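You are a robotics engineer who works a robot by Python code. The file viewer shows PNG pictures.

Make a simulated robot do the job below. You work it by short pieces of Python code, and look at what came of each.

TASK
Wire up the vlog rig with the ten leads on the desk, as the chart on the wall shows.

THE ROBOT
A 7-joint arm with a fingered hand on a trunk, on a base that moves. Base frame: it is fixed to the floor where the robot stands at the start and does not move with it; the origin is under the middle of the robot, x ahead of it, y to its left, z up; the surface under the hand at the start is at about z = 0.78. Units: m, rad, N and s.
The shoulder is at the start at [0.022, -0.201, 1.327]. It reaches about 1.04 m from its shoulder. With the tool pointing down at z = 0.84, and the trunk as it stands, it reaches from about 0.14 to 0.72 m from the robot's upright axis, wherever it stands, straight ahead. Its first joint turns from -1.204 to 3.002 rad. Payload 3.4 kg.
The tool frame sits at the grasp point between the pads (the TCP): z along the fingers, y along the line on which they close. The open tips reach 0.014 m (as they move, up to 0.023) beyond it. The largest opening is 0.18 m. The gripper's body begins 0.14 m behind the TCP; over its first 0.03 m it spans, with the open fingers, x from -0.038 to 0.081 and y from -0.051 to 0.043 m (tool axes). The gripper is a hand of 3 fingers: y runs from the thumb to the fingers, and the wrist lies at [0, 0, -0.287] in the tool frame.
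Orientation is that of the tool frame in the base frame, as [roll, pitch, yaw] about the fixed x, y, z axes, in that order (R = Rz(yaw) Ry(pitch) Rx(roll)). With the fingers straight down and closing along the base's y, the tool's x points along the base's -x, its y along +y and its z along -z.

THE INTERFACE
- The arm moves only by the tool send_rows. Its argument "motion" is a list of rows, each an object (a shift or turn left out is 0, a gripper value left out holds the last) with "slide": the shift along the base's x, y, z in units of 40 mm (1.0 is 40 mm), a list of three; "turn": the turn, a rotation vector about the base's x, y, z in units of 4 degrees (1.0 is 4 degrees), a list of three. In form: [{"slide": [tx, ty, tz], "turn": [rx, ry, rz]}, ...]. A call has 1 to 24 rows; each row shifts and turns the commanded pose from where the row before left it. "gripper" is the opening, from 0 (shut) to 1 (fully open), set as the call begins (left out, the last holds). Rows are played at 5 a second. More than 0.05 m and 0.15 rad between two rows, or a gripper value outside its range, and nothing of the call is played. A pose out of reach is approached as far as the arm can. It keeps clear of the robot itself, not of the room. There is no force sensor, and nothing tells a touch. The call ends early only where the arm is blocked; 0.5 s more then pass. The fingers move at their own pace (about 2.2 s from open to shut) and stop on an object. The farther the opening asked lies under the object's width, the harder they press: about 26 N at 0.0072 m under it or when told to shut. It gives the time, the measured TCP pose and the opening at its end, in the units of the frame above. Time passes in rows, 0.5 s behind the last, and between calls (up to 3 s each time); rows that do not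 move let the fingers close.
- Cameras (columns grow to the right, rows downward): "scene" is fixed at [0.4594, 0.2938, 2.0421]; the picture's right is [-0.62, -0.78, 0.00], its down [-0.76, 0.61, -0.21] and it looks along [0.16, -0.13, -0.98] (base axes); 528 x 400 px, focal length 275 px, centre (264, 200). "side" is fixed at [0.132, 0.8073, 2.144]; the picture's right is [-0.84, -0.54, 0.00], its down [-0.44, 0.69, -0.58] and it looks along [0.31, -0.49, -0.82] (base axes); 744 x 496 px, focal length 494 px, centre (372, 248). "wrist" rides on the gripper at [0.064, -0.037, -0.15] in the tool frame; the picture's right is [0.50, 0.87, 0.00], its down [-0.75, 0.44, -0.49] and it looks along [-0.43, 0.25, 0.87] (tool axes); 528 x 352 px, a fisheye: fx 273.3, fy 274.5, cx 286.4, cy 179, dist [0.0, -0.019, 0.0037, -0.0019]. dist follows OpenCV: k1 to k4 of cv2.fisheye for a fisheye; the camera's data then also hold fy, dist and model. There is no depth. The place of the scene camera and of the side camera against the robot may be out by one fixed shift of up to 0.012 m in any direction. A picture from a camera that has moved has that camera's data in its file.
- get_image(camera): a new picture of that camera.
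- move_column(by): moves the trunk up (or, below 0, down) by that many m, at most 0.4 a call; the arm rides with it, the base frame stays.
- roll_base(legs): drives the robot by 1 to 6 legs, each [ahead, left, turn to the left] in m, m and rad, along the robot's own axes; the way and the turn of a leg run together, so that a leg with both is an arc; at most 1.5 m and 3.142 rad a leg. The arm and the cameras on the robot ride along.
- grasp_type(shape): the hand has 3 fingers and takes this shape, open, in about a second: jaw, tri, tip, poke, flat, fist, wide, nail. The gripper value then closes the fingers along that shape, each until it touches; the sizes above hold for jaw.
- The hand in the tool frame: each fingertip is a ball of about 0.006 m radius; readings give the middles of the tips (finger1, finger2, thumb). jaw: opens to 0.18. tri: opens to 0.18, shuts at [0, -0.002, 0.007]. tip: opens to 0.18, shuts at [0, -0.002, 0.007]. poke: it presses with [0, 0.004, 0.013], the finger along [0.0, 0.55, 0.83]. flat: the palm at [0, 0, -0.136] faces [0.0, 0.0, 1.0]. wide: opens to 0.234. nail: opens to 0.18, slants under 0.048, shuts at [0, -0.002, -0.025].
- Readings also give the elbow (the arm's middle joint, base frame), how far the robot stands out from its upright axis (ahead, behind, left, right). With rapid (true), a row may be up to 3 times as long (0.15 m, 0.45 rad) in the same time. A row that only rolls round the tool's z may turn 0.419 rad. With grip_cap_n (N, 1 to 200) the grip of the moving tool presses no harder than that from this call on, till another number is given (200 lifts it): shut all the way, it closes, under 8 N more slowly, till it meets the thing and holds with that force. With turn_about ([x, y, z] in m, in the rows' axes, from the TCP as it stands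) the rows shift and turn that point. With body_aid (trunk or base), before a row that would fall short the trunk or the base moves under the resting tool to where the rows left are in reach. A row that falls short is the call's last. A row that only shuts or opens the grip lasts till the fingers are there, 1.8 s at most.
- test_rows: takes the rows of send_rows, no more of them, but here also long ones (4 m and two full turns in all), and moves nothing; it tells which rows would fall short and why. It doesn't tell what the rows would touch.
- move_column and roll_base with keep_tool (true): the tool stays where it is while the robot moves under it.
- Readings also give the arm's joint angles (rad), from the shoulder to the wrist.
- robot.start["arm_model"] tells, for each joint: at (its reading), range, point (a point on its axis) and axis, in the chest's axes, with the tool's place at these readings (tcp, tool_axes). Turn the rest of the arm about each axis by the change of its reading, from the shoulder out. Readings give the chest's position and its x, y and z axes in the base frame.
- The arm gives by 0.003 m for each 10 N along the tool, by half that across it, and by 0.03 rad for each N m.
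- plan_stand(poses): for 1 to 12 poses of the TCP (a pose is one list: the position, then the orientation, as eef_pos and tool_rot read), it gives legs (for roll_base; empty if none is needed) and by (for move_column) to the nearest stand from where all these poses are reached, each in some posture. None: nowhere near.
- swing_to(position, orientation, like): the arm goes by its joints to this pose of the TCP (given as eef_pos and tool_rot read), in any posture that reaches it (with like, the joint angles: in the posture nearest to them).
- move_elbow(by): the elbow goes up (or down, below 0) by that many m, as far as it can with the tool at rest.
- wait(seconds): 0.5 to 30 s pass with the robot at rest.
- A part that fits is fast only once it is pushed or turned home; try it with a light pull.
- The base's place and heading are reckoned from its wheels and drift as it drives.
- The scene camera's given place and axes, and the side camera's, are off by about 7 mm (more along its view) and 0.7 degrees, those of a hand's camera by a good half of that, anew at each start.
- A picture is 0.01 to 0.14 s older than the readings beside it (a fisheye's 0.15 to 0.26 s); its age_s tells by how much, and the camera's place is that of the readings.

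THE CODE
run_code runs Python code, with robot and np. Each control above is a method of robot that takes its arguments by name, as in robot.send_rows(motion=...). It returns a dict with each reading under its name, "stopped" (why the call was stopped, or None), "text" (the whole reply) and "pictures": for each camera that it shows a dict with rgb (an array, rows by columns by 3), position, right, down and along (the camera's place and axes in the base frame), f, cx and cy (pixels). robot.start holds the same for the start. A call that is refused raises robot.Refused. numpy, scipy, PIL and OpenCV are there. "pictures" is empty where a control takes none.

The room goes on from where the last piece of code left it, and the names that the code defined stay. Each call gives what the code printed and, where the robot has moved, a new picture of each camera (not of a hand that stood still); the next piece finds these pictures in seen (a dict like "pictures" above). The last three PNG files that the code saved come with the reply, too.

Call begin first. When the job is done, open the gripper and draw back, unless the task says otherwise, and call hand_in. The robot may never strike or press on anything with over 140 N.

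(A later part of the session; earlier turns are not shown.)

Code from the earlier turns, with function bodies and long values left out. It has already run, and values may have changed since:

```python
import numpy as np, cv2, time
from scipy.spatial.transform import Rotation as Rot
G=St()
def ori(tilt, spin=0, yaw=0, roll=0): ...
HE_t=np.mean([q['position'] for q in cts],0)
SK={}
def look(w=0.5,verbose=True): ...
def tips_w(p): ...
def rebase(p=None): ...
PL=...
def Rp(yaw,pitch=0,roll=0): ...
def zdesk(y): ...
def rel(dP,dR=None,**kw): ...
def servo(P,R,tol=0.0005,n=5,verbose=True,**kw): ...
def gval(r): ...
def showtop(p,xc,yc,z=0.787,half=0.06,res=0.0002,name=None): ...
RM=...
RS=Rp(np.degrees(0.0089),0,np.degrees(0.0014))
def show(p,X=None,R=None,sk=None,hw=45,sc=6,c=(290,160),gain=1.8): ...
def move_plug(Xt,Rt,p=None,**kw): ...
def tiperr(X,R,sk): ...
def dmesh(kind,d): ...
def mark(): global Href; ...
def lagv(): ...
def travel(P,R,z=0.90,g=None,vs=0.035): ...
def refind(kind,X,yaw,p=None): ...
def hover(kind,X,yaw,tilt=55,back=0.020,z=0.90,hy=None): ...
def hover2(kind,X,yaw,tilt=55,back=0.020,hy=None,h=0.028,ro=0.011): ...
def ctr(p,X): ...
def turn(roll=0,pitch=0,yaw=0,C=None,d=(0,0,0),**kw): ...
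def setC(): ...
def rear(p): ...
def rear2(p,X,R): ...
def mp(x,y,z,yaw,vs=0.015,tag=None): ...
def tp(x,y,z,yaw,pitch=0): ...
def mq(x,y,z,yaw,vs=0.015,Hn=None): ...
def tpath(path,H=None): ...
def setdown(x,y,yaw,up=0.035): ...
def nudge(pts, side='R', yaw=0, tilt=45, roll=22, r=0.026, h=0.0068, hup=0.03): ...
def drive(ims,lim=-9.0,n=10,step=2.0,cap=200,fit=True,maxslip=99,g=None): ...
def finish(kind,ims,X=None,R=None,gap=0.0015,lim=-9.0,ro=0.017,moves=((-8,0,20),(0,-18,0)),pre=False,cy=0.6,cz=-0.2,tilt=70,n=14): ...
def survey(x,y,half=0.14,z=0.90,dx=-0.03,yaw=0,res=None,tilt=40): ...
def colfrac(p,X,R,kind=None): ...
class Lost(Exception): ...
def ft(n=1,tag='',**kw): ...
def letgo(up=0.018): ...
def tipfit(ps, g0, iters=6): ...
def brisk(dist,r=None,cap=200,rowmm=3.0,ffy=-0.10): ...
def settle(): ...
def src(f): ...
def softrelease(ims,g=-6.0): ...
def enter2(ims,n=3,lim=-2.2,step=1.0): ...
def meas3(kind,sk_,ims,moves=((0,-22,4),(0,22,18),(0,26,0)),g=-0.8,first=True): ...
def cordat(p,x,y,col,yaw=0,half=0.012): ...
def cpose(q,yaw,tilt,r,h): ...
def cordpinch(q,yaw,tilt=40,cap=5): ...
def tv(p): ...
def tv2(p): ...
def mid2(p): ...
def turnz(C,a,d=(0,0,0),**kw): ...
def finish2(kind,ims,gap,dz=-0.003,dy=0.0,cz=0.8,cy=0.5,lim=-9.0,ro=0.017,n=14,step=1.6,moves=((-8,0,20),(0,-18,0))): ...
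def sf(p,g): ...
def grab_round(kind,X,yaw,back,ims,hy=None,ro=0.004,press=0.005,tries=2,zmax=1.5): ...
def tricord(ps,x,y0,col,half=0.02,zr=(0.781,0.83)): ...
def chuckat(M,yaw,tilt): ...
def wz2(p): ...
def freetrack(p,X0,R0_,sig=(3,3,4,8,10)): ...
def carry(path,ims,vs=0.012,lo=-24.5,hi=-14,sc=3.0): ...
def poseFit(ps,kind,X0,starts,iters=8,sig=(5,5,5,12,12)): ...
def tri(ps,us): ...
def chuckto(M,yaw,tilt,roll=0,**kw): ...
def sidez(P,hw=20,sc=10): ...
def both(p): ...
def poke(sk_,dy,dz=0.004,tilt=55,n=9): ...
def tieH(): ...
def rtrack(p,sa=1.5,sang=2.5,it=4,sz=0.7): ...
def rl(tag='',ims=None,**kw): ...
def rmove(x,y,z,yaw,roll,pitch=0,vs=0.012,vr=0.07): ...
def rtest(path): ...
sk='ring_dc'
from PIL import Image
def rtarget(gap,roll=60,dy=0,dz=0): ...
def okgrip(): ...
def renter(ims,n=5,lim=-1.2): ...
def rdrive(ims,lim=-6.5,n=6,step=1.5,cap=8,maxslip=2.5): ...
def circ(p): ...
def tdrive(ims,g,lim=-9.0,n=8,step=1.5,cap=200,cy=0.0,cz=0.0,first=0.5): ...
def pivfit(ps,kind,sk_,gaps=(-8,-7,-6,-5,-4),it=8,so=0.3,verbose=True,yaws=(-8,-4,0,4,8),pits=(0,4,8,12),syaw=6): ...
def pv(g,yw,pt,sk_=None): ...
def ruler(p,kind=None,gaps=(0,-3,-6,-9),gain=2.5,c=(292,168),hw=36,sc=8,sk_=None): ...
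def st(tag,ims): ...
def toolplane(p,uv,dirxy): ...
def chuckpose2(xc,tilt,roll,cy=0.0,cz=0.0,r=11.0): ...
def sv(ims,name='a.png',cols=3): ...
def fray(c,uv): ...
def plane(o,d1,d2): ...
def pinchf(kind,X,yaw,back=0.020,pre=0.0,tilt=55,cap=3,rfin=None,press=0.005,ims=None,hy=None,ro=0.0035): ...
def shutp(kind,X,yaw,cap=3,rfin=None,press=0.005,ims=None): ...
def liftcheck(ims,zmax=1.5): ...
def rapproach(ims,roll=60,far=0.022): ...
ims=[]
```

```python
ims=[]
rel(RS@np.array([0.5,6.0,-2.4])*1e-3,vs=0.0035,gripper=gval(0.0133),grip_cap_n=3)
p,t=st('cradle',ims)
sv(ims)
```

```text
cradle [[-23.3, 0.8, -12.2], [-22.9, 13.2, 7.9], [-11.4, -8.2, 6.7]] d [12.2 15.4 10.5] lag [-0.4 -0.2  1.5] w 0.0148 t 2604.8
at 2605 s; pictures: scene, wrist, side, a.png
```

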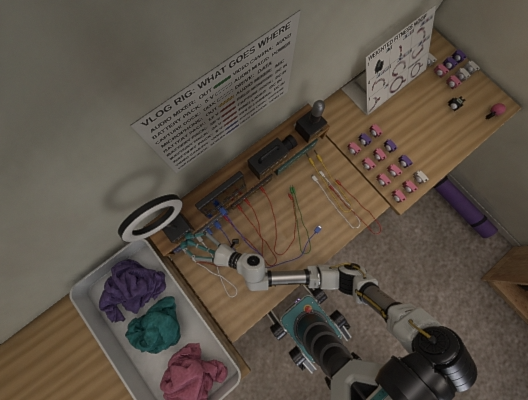

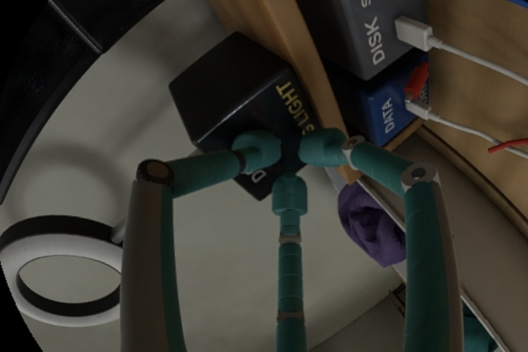

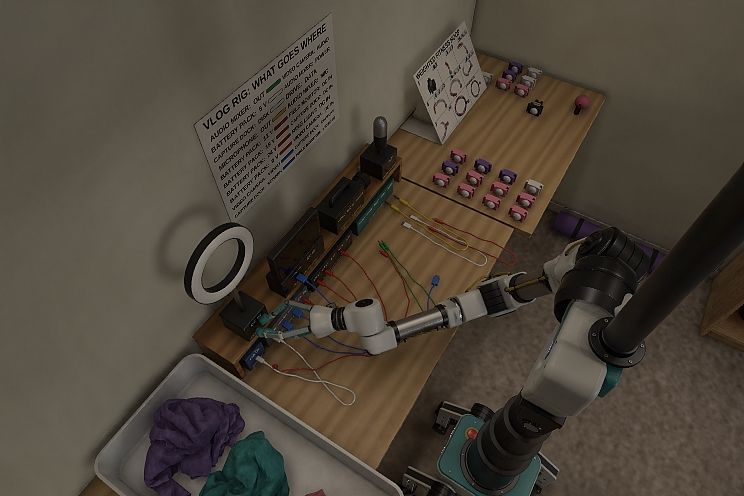

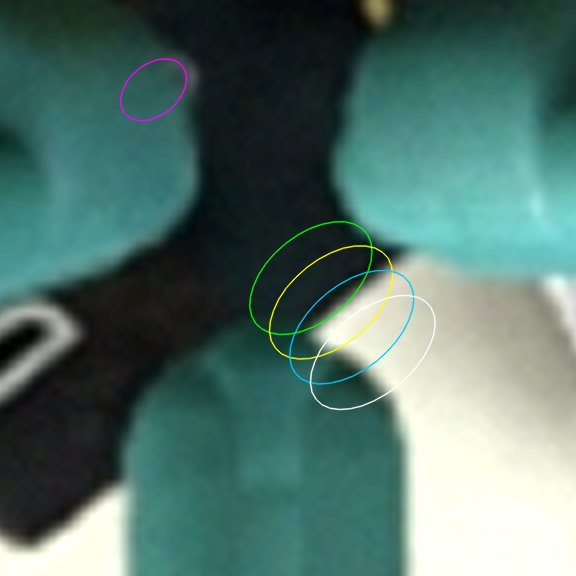

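```python
rel(RS@np.array([-0.07,0,0.0]),vs=0.014,gripper=gval(0.02),grip_cap_n=200); p=look(0.5,False); rebase()
o=survey(0.57,0.46,half=0.15,z=0.90,dx=-0.03); sv(o); Image.fromarray(G.p['rgb']).resize((1056,704),Image.LANCZOS).save('b.png')
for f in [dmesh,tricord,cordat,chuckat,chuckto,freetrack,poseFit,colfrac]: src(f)
print(PL['dc'],RM['dc'])
```

```text
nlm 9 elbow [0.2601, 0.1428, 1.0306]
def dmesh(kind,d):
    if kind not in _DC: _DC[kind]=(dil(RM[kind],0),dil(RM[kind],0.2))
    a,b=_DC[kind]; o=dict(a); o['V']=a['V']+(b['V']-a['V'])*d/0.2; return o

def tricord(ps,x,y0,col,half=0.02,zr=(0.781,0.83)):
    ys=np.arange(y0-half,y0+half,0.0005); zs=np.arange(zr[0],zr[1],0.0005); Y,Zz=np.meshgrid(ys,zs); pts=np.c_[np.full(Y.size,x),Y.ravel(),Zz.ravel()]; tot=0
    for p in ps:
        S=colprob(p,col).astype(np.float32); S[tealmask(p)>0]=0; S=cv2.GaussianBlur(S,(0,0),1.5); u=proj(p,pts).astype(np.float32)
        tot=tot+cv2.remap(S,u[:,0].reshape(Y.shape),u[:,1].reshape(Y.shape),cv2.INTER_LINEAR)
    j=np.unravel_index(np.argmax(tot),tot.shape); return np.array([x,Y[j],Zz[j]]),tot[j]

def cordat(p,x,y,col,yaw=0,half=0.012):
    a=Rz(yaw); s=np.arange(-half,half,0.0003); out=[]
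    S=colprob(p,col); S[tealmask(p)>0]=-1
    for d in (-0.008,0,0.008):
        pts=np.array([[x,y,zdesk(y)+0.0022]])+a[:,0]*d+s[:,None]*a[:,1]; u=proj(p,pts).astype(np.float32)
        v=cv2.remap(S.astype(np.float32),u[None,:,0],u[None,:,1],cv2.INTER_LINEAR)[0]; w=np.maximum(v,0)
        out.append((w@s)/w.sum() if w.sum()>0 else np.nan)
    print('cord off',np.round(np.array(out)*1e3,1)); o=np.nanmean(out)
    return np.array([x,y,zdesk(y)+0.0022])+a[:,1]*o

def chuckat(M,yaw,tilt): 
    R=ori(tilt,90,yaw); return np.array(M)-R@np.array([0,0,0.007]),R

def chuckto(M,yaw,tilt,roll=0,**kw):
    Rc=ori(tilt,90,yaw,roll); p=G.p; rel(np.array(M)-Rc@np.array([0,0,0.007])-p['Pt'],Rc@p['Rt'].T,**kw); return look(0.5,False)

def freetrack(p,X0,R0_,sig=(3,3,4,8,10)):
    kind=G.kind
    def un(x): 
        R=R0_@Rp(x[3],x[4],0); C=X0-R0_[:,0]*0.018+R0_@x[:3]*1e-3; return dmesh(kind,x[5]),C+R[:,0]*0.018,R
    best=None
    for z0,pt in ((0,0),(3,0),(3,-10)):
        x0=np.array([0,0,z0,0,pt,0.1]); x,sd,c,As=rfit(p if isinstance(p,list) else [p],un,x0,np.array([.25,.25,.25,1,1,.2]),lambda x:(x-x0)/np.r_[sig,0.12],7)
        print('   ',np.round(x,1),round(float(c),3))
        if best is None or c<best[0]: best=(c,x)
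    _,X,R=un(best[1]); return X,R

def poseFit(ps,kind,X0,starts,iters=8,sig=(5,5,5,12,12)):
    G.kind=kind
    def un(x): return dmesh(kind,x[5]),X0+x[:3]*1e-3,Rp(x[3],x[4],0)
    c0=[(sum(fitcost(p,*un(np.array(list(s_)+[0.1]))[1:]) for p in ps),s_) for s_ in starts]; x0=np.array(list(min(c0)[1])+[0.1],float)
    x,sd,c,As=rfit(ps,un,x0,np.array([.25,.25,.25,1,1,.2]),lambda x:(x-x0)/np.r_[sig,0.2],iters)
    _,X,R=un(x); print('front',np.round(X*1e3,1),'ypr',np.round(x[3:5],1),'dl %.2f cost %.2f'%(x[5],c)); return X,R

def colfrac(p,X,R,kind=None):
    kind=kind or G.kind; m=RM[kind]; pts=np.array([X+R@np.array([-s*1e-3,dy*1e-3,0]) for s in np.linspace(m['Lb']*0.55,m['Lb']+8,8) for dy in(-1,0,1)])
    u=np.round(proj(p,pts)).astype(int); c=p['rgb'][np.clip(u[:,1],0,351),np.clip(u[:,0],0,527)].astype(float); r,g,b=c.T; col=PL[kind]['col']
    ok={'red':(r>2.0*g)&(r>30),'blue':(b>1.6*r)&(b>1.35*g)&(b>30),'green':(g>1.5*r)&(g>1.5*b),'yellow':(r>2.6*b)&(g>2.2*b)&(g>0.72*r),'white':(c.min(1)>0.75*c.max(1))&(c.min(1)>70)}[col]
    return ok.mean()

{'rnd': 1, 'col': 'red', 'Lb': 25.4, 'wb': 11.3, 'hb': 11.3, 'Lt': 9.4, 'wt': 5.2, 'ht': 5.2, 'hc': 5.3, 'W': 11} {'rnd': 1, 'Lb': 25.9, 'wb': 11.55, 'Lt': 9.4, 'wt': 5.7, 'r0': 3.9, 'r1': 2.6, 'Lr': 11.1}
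at 2611 s; pictures: scene, wrist, side, a.png, b.png
```

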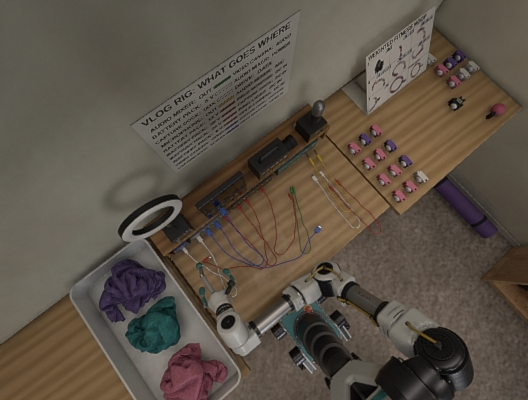

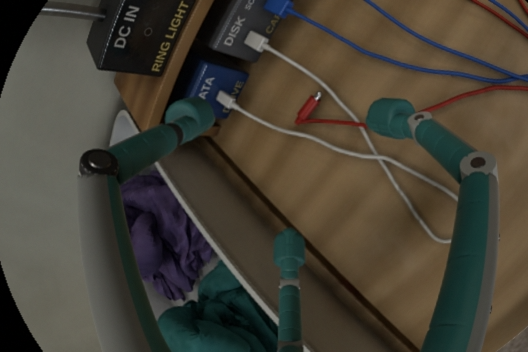

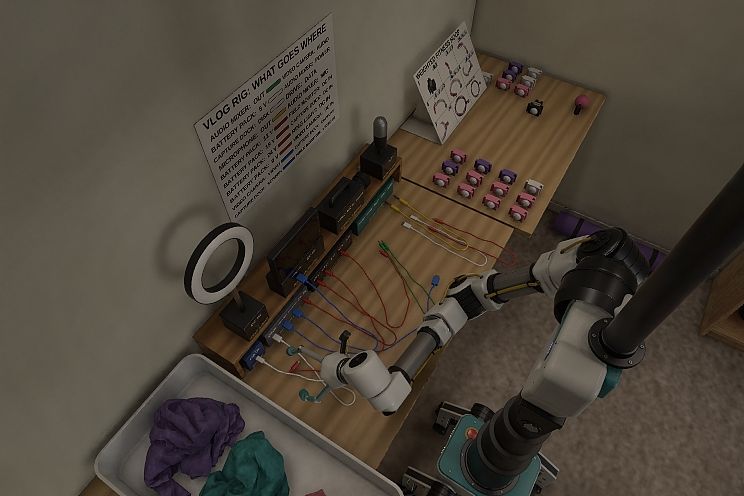

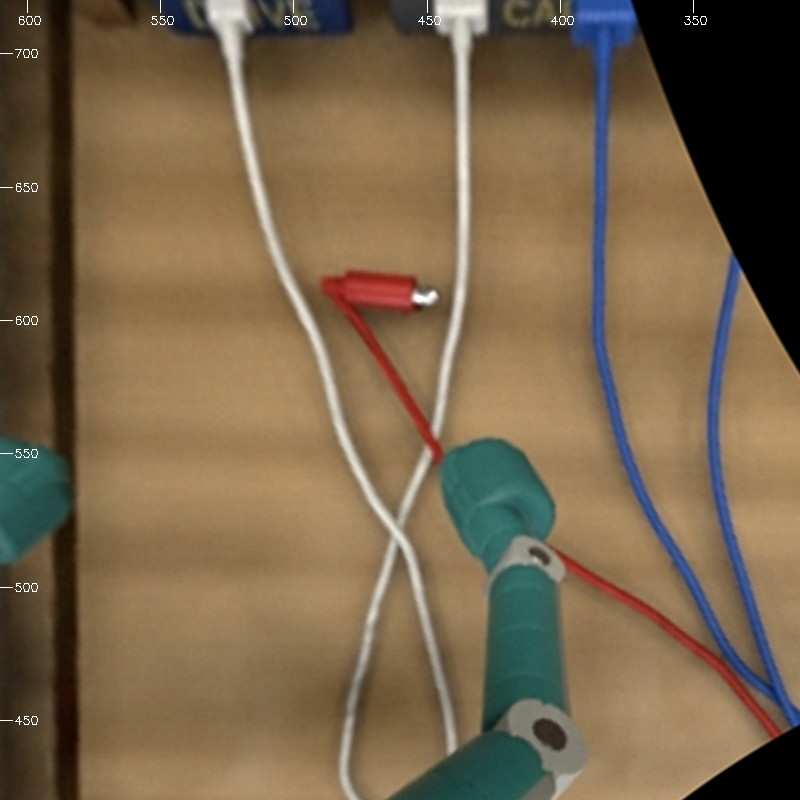

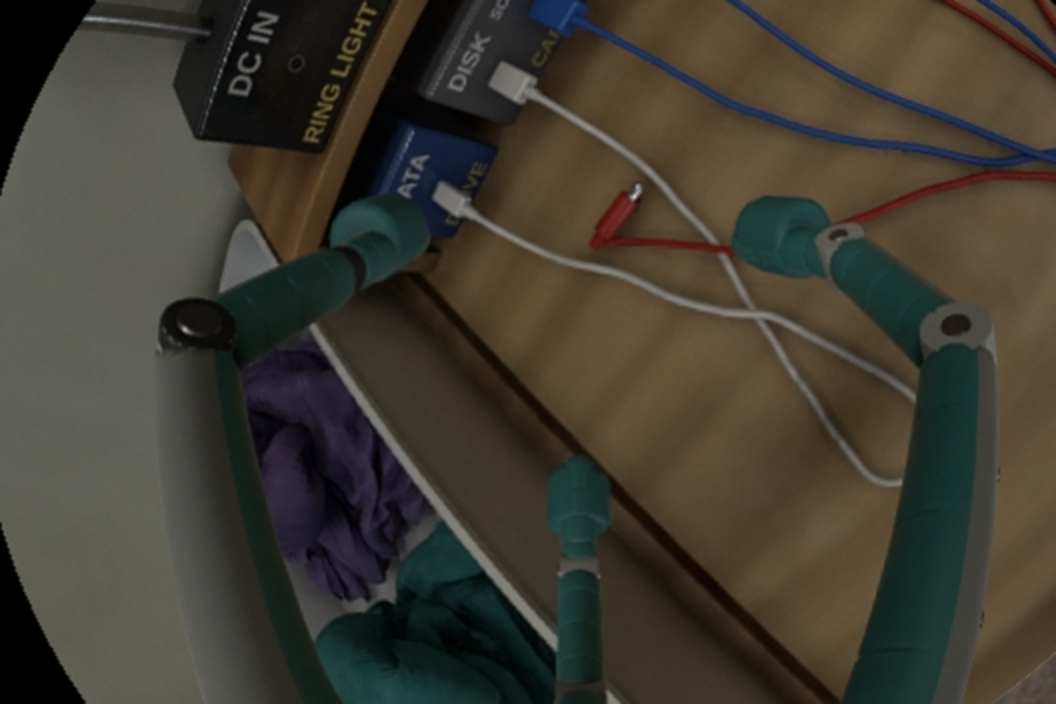

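```python
q=np.array([0.50,0.525,0.0])
first=True
for tilt in (60,50,40,30):
    P,R=cpose(q,5,tilt,0.0115,0.014); p=G.p
    rel(P-p['Pt'],R@p['Rt'].T,vs=0.012,vr=0.07,gripper=gval(0.0115),grip_cap_n=3); p=servo(P,R,0.0008,3,False); mark(); out=[]
    for d in (6,2,2,2):
        rel([0,0,-d*1e-3],vs=0.003); p=look(0.5,False); t=tips_w(p); out.append((np.round((t[:2,2]-zdesk(q[1]))*1e3,1).tolist(),round(lagv()[2],1)))
    print(tilt,out,p['nlm'])
    rel([0,0,0.014],vs=0.006); look(0.5,False)
```

```text
60 [([8.2, 8.8], np.float64(1.2)), ([6.1, 6.8], np.float64(1.1)), ([6.0, 6.0], np.float64(1.9)), ([5.3, 5.8], np.float64(3.6))] 3
50 [([9.7, 7.4], np.float64(-0.0)), ([8.1, 5.8], np.float64(0.3)), ([5.7, 5.3], np.float64(0.6)), ([4.7, 5.3], np.float64(1.6))] 2
40 [([7.2, 7.6], np.float64(-0.0)), ([5.8, 5.7], np.float64(0.5)), ([5.7, 5.6], np.float64(1.4)), ([5.8, 5.7], np.float64(3.5))] 1
30 [([7.3, 7.5], np.float64(-0.3)), ([6.3, 6.6], np.float64(0.7)), ([6.4, 5.7], np.float64(1.2)), ([6.7, 6.0], np.float64(3.5))] 1
at 2659 s; pictures: scene, wrist, side
```

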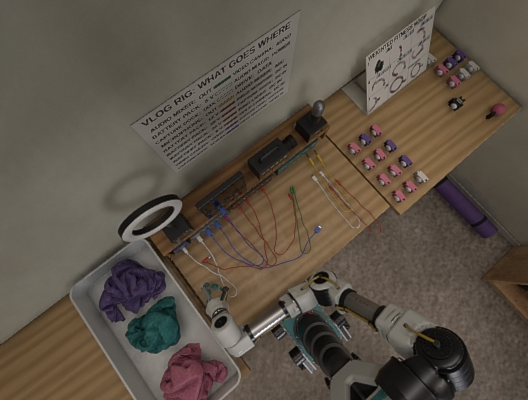

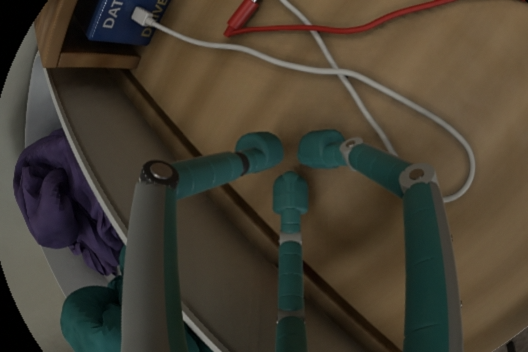

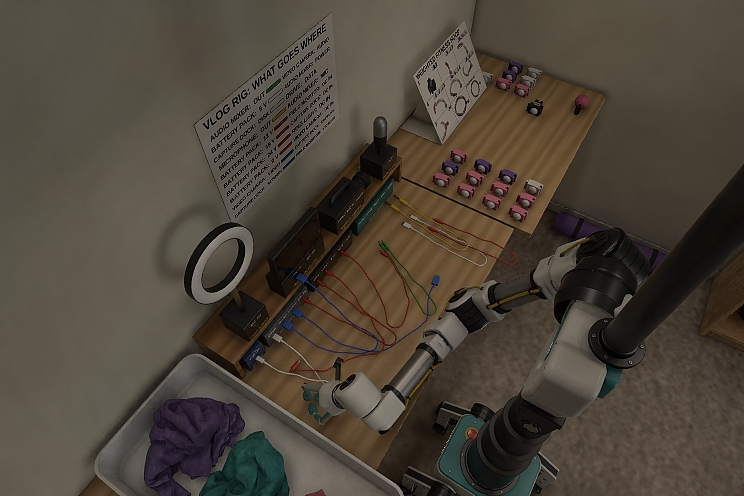

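```python
def tpose(P,R):
    p=G.p; return robot.test_rows(motion=[{'slide':((P-p['Pt'])/0.04).tolist(),'turn':(Rot.from_matrix(R@p['Rt'].T).as_rotvec()/np.radians(4)).tolist()}])['text'].split('\n')[0][:220]
rel([0,0,0.03],vs=0.012); look(0.5,False)
for yw in (60,70,80): 
    P,R=chuckat([0.595,0.50,0.793],yw,60); print(yw,tpose(P,R),np.round(P+R@HE_t,3),np.round(P-R[:,2]*0.287,3))
p=nudge([(0.56,0.468),(0.56,0.50),(0.56,0.535)],side='R',yaw=20,roll=30,r=0.02,hup=0.035)
rel([0,-0.03,0.03],vs=0.012); look(0.5,False)
o=survey(0.57,0.47,half=0.12,z=0.89,dx=-0.03); sv(o)
```

```text
60 every row is in reach [0.594 0.368 0.906] [0.468 0.28  0.94 ]
70 every row is in reach [0.617 0.37  0.906] [0.508 0.261 0.94 ]
80 every row is in reach [0.639 0.375 0.906] [0.551 0.249 0.94 ]
tip over [559.3 468.4 808.7] other [549.1 496.5 826.5]
down [560.9 468.3 791.3]
at [562.4 496.9 789.9]
at [561.6 532.3 788.9]
nlm 8 elbow [0.2551, 0.1521, 1.0246]
at 2680 s; pictures: scene, wrist, side, a.png
```

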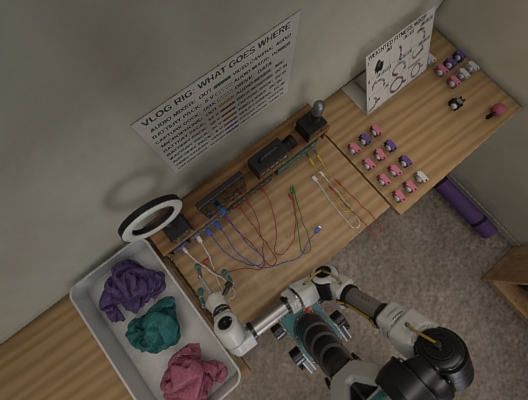

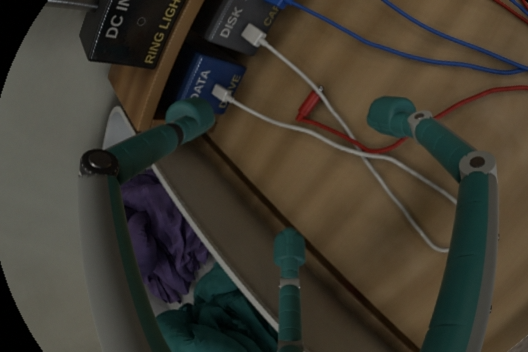

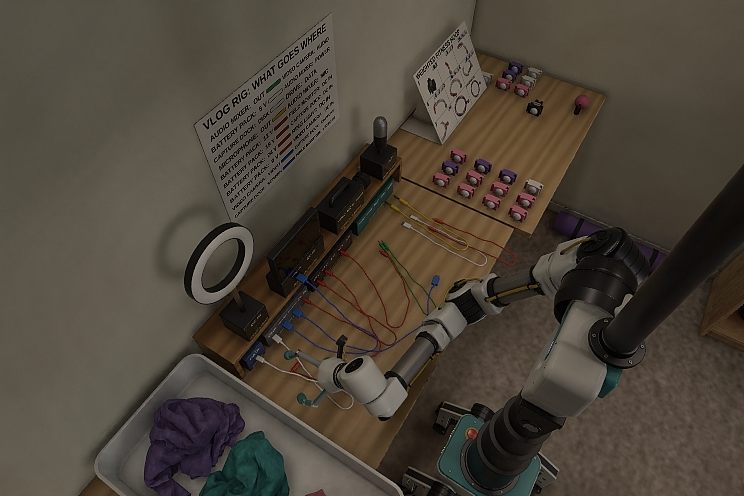

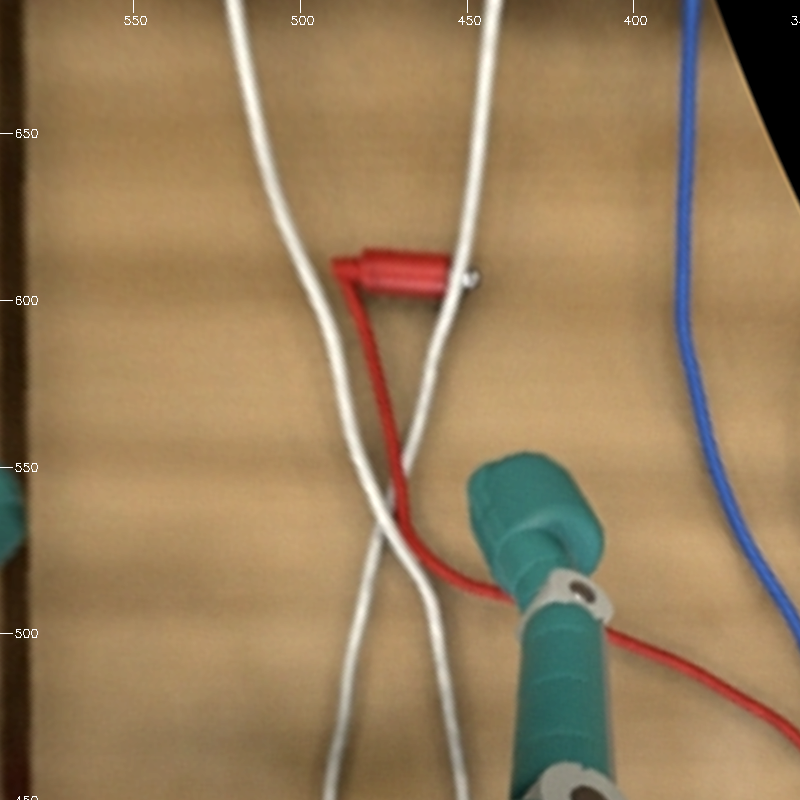

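```python
def nudge(pts,side='R',yaw=0,tilt=45,roll=22,r=0.026,h=0.0062,hup=0.03):
    sg=1 if side=='R' else -1; Rt=ori(tilt,90,yaw,sg*roll); ft_=np.array([sg*r*0.866,r*0.5,0.007])
    def pose(q,hh): return np.array([q[0],q[1],zdesk(q[1])+hh])-Rt@ft_
    p=G.p; rel(pose(pts[0],hup)-p['Pt'],Rt@p['Rt'].T,vs=0.012,vr=0.06,gripper=gval(r),grip_cap_n=200); p=servo(pose(pts[0],hup-0.008),Rt,0.001,2,False)
    i=0 if side=='R' else 1; t=tips_w(p); print('tip over',np.round(t[i]*1e3,1),'other',np.round(t[1-i]*1e3,1))
    for k in range(3):
        d=np.array([pts[0][0],pts[0][1],zdesk(pts[0][1])+h])-t[i]
        if k and d[2]>-0.0008: break
        rel(d,vs=0.004); p=look(0.5,False); t=tips_w(p); print('down',np.round(t[i]*1e3,1))
    for q in pts[1:]:
        d=np.array([q[0],q[1],zdesk(q[1])+h])-t[i]; d[2]=np.clip(d[2],-0.001,0.0005); rel(d,vs=0.004); p=look(0.5,False); t=tips_w(p); print('at',np.round(t[i]*1e3,1))
    rel([0,0,hup-h],vs=0.008); return look(0.5,False)
p=nudge([(0.594,0.469),(0.612,0.468),(0.626,0.468),(0.635,0.473)],side='R',roll=35,r=0.022,hup=0.035)
rel([-0.01,0,0.015],vs=0.012); look(0.5,False)
X,yaw=hover2('dc',np.array([0.64,0.482,0.787]),-10,hy=0,h=0.04,ro=0.016); p=G.p
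sv([showtop(p,0.61,0.48,half=0.06,res=0.0002),show(p,X,Rp(yaw),c=ctr(p,X))])
```

```text
tip over [593.7 469.4 809.1] other [594.1 500.1 830.6]
down [594.8 468.4 790.8]
down [595.6 469.  791. ]
down [595.3 469.3 791.1]
at [602.2 472.5 790.1]
at [626.9 466.1 790.1]
at [640.1 469.8 789.7]
found [640.1 478.  787.2] 9.6 cost 0.58 nlm 10
at 2703 s; pictures: scene, wrist, side, a.png
```

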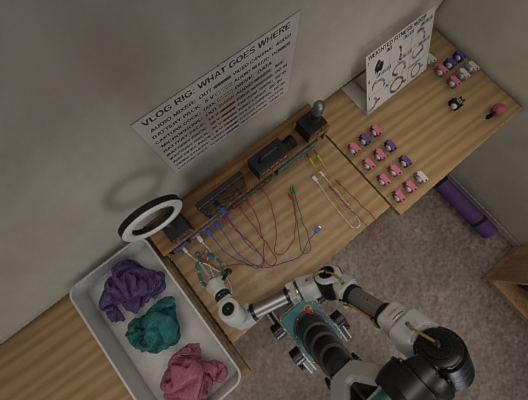

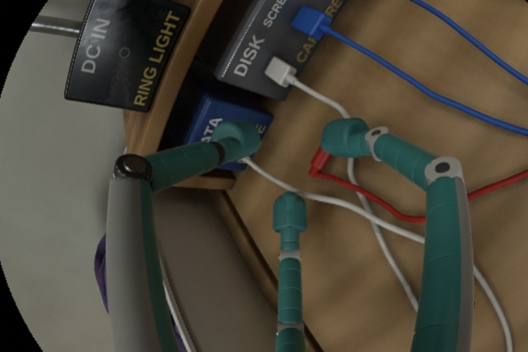

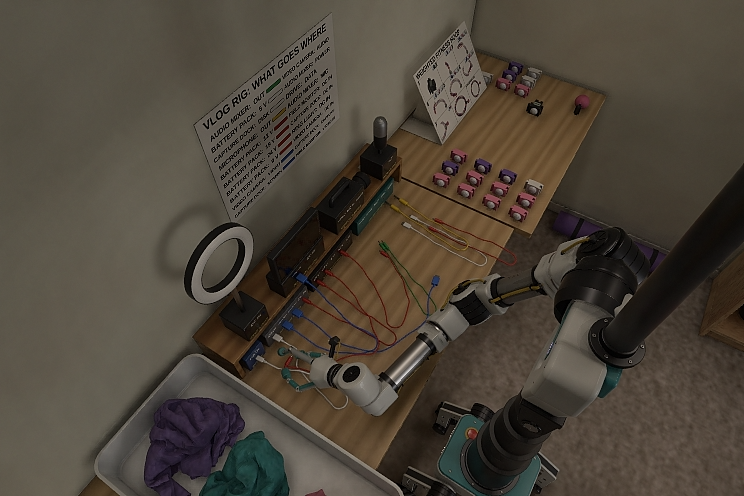

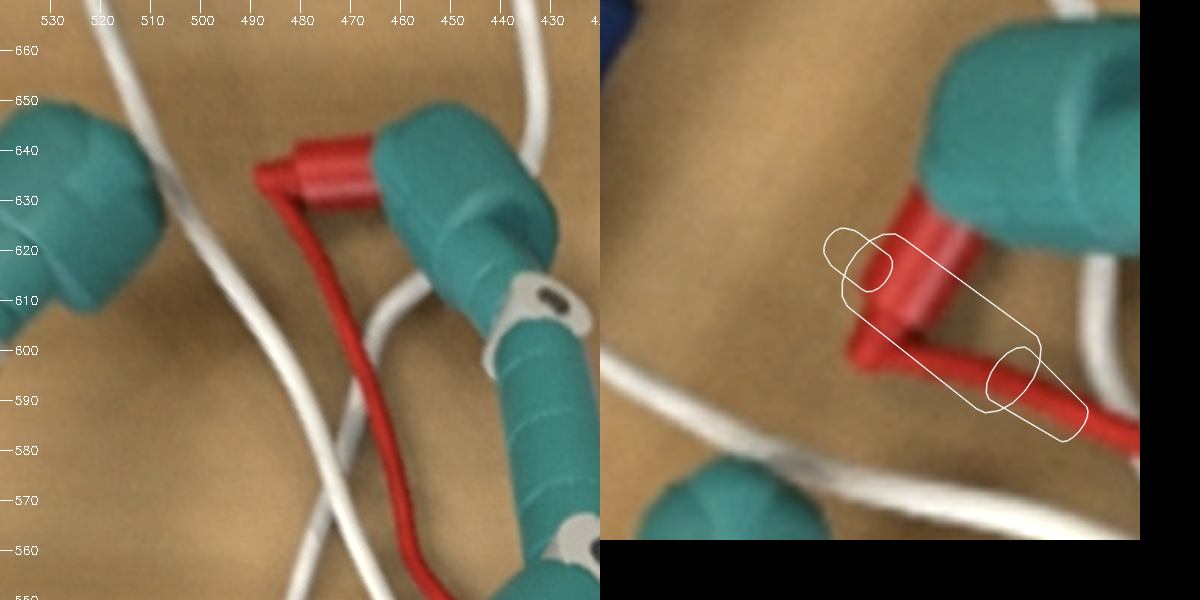

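```python
o=survey(0.60,0.475,half=0.08,z=0.87,dx=-0.01); sv(o); X,yaw=refind('dc',[0.638,0.455],-86)
```

```text
nlm 8 elbow [0.2584, 0.1707, 1.0311]
found [636.4 453.4 787.1] -85.5 cost 0.21 nlm 8
at 2706 s; pictures: scene, wrist, side, a.png
```

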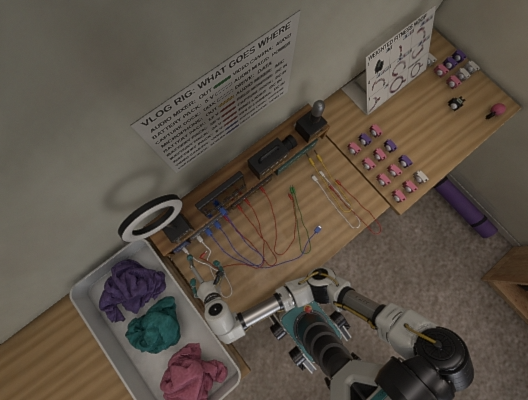

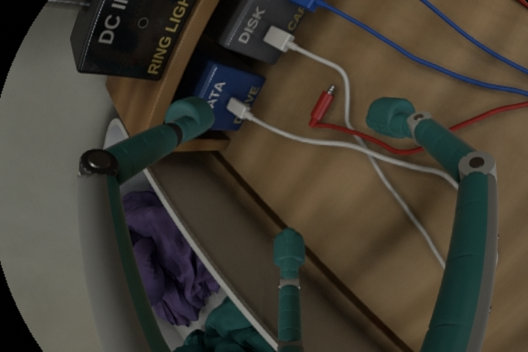

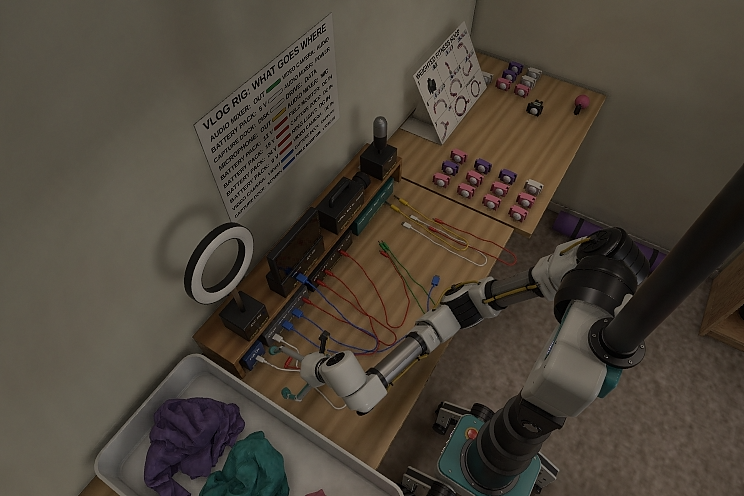

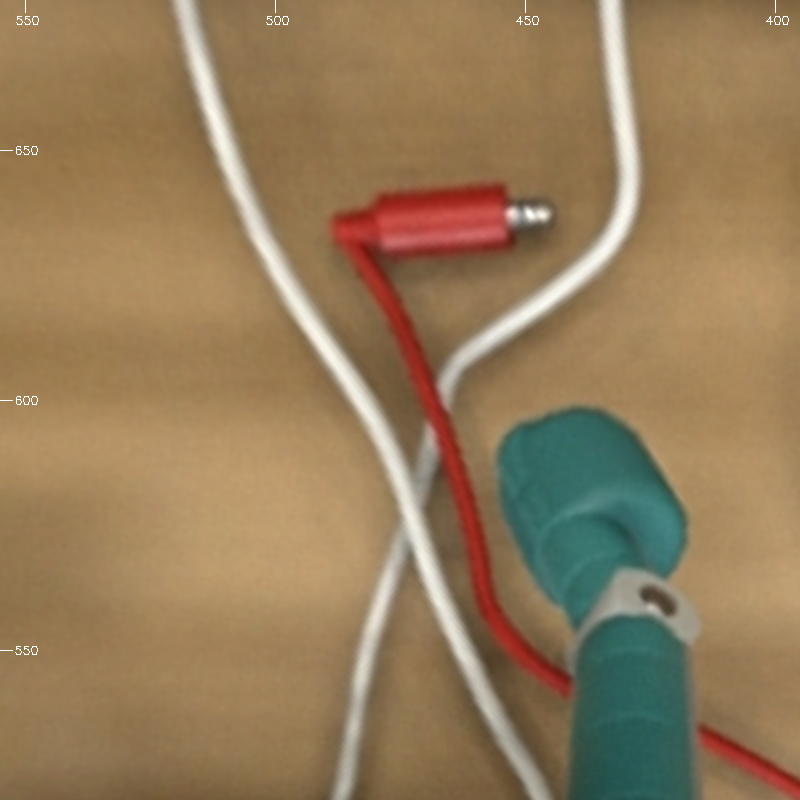

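```python
P,R=cpose([0.524,0.40],55,40,0.02,0.04); travel(P,R,z=0.86,g=gval(0.022)); p=look(0.5,False)
q=cordat(p,0.524,0.40,'red',yaw=62,half=0.016); print(q,p['nlm']); sv(showtop(p,0.54,0.42,z=0.784,half=0.07,res=0.0002))
```

```text
cord off [-2.  -2.4 -1.8]
[0.5258 0.399  0.784 ] 0
at 2710 s; pictures: scene, wrist, side, a.png
```

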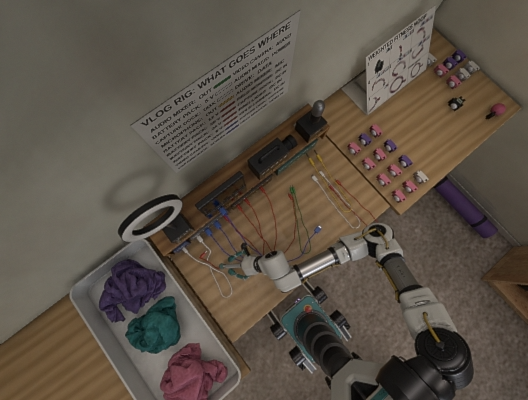

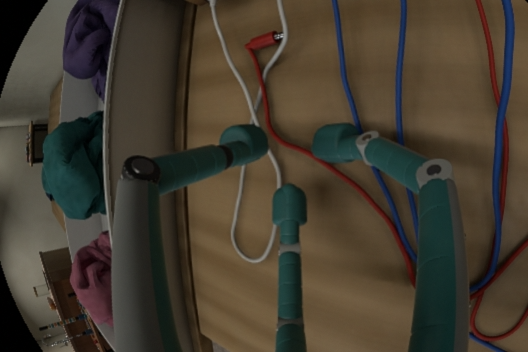

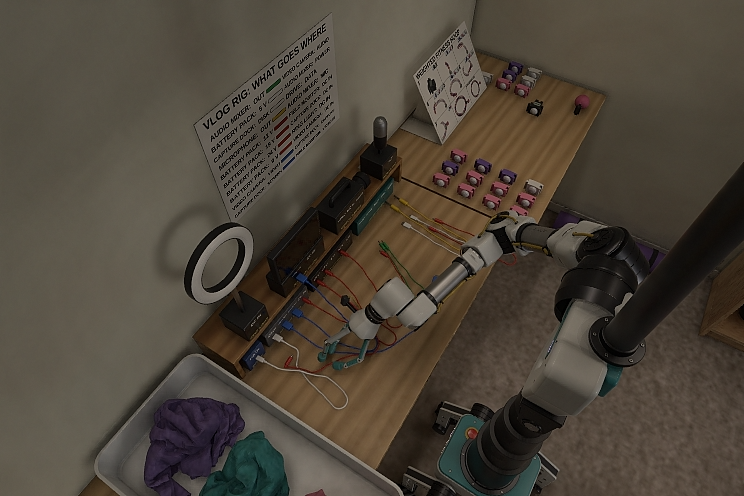

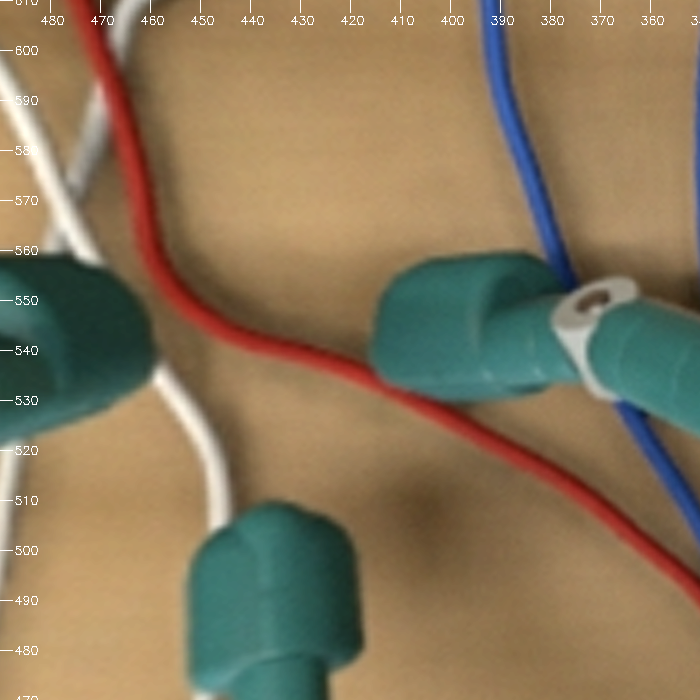

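```python
q=np.array([0.5295,0.407,0.784]); p=cordpinch(q,60); ims=[showtop(p,0.60,0.46,z=0.786,half=0.07,res=0.00028)]
for d in ((-0.018,-0.008),(-0.014,-0.006)):
    rel([d[0],d[1],0.0005],vs=0.004); p=look(0.5,False); ims.append(showtop(p,0.60,0.46,z=0.786,half=0.07,res=0.00028))
sv(ims)
```

```text
cordpinch w 0.0 [[6.0, 0.8, 5.0], [-3.5, 5.7, 5.6], [4.0, 7.4, 10.0]]
at 2721 s; pictures: scene, wrist, side, a.png
```

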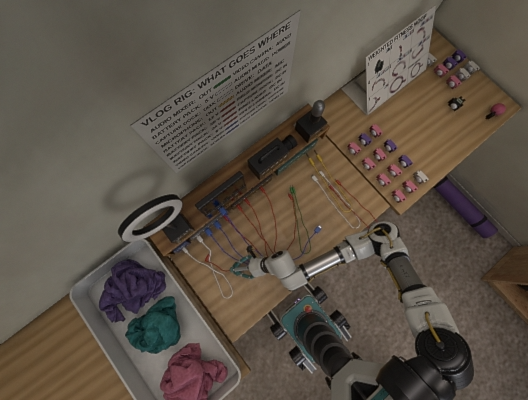

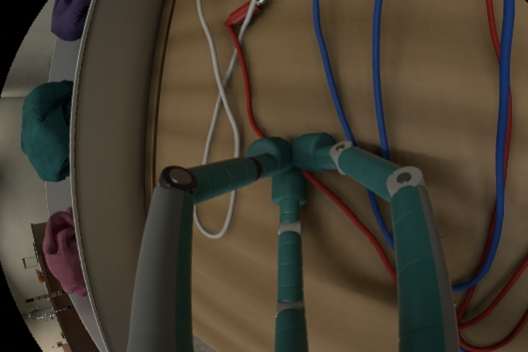

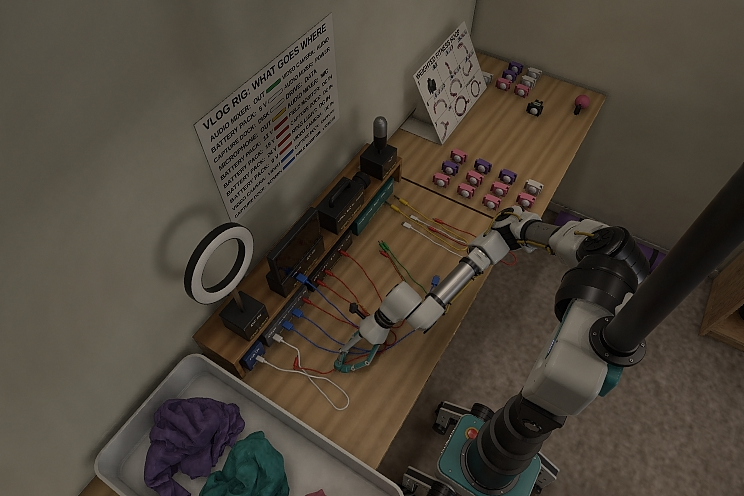

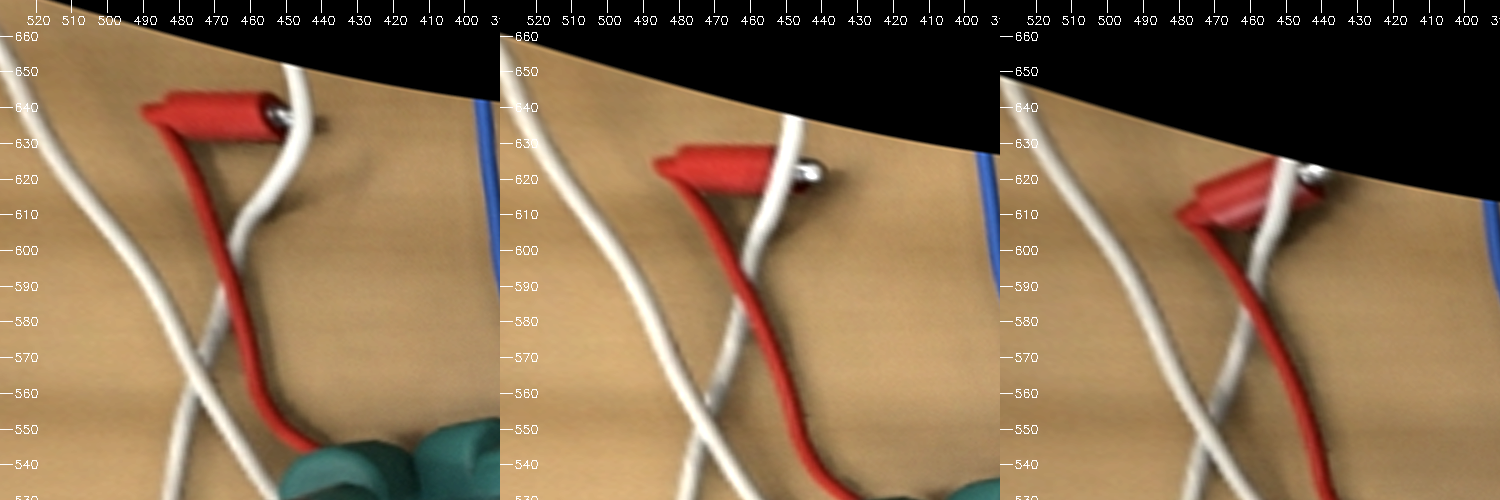

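```python
ims=[]
for d,yw in (((-10,0,0),-12),((-10,0,0),-8)):
    turn(yaw=yw,d=d,vs=0.004,vr=0.04); p=look(0.5,False); ims.append(showtop(p,0.59,0.46,z=0.786,half=0.07,res=0.00025))
sv(ims)
```

```text
at 2725 s; pictures: scene, wrist, side, a.png
```

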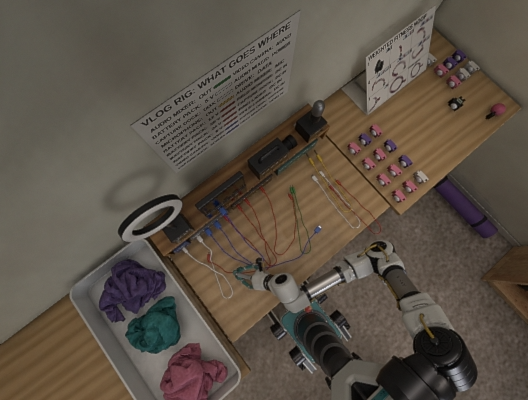

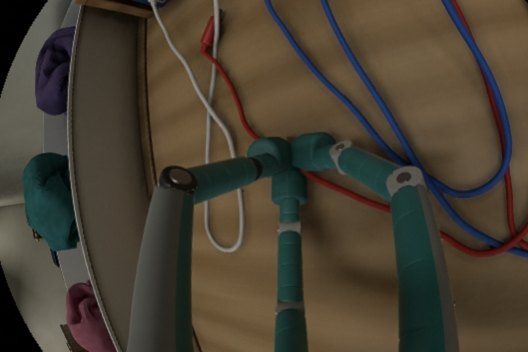

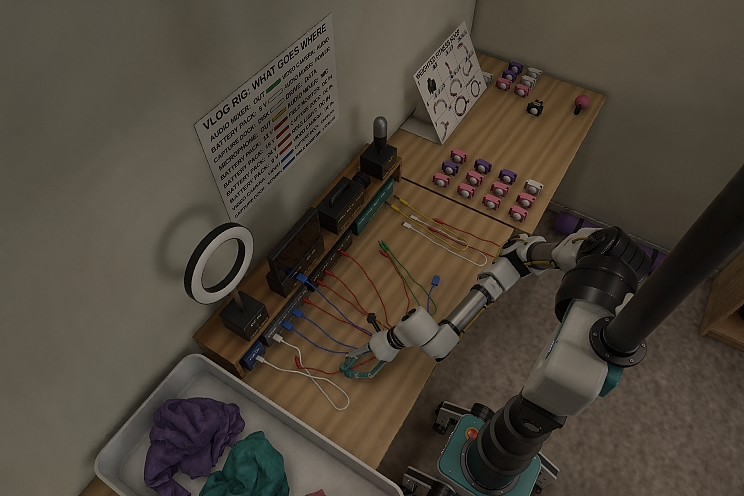

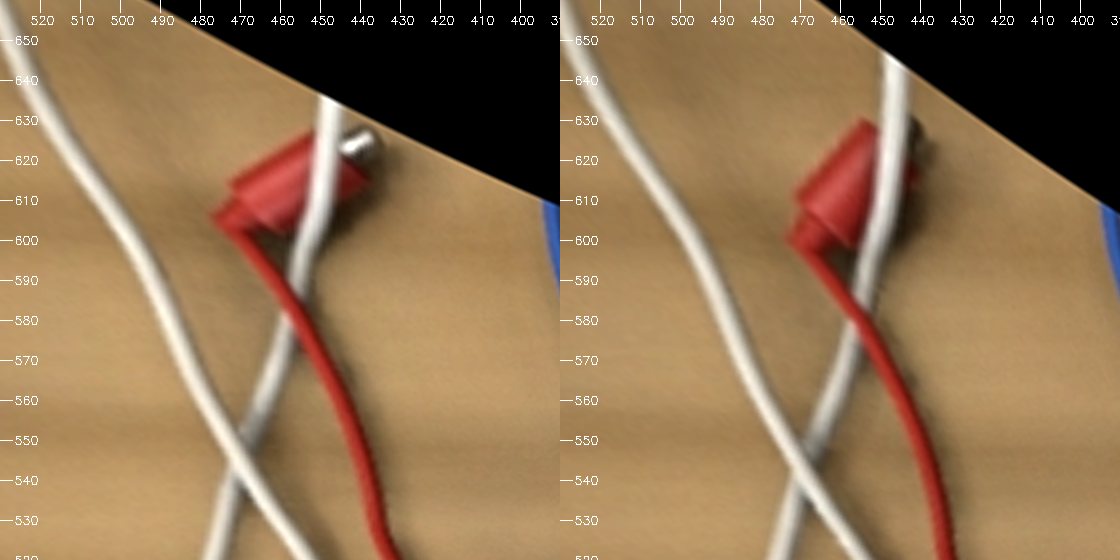

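```python
ims=[]
for d in ((-12,-4,0),(-12,-4,0),(-12,-4,0)):
    turn(yaw=0,d=d,vs=0.004,vr=0.04); p=look(0.5,False); ims.append(showtop(p,0.57,0.45,z=0.786,half=0.07,res=0.00025))
sv(ims); print(np.round(tips_w(p),4))
```

```text
[[0.4456 0.3803 0.7862]
 [0.4394 0.3884 0.7872]
 [0.446  0.3873 0.7913]]
at 2730 s; pictures: scene, wrist, side, a.png
```

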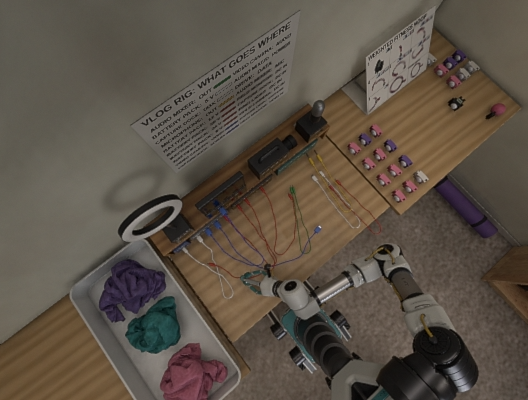

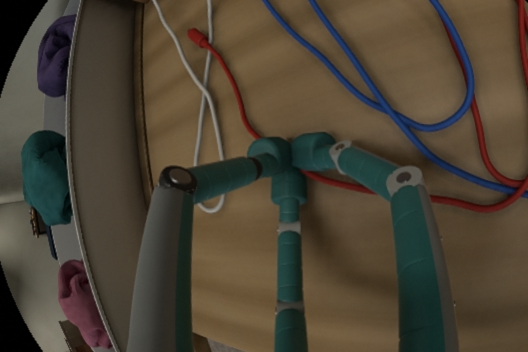

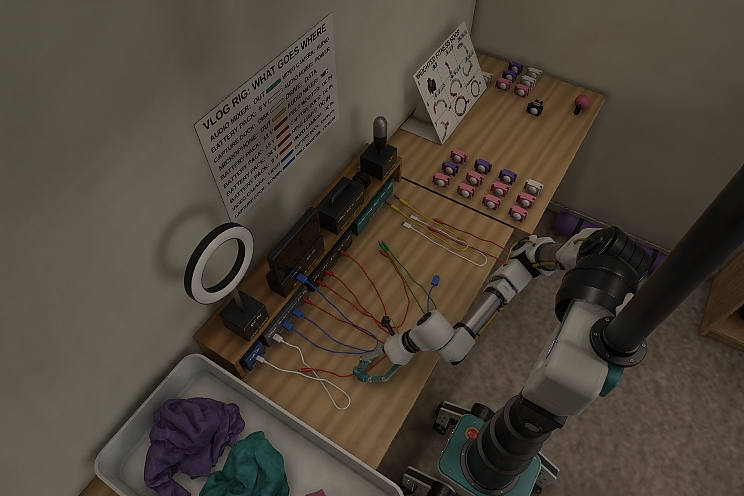

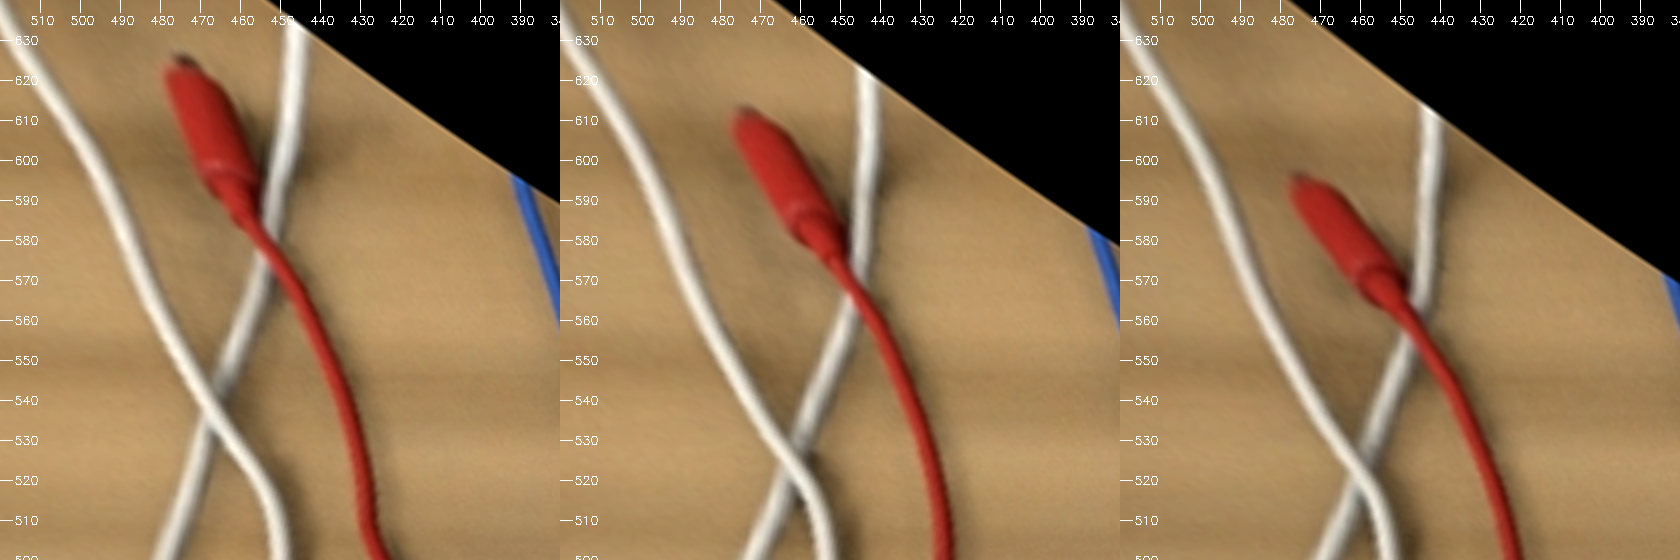

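```python
rel([0,0,0.002],gripper=gval(0.012),grip_cap_n=200,hold=1); rel([0,0,0.03],vs=0.01); look(0.5,False)
X,yaw=hover('dc',np.array([0.595,0.475,0.787]),35,z=0.85); p=G.p
sv([showtop(p,0.58,0.46,half=0.06,res=0.0002),show(p,X,Rp(yaw),c=ctr(p,X))])
```

```text
found [589.8 472.3 787.2] 36.1 cost 0.15 nlm 3
at 2737 s; pictures: scene, wrist, side, a.png
```

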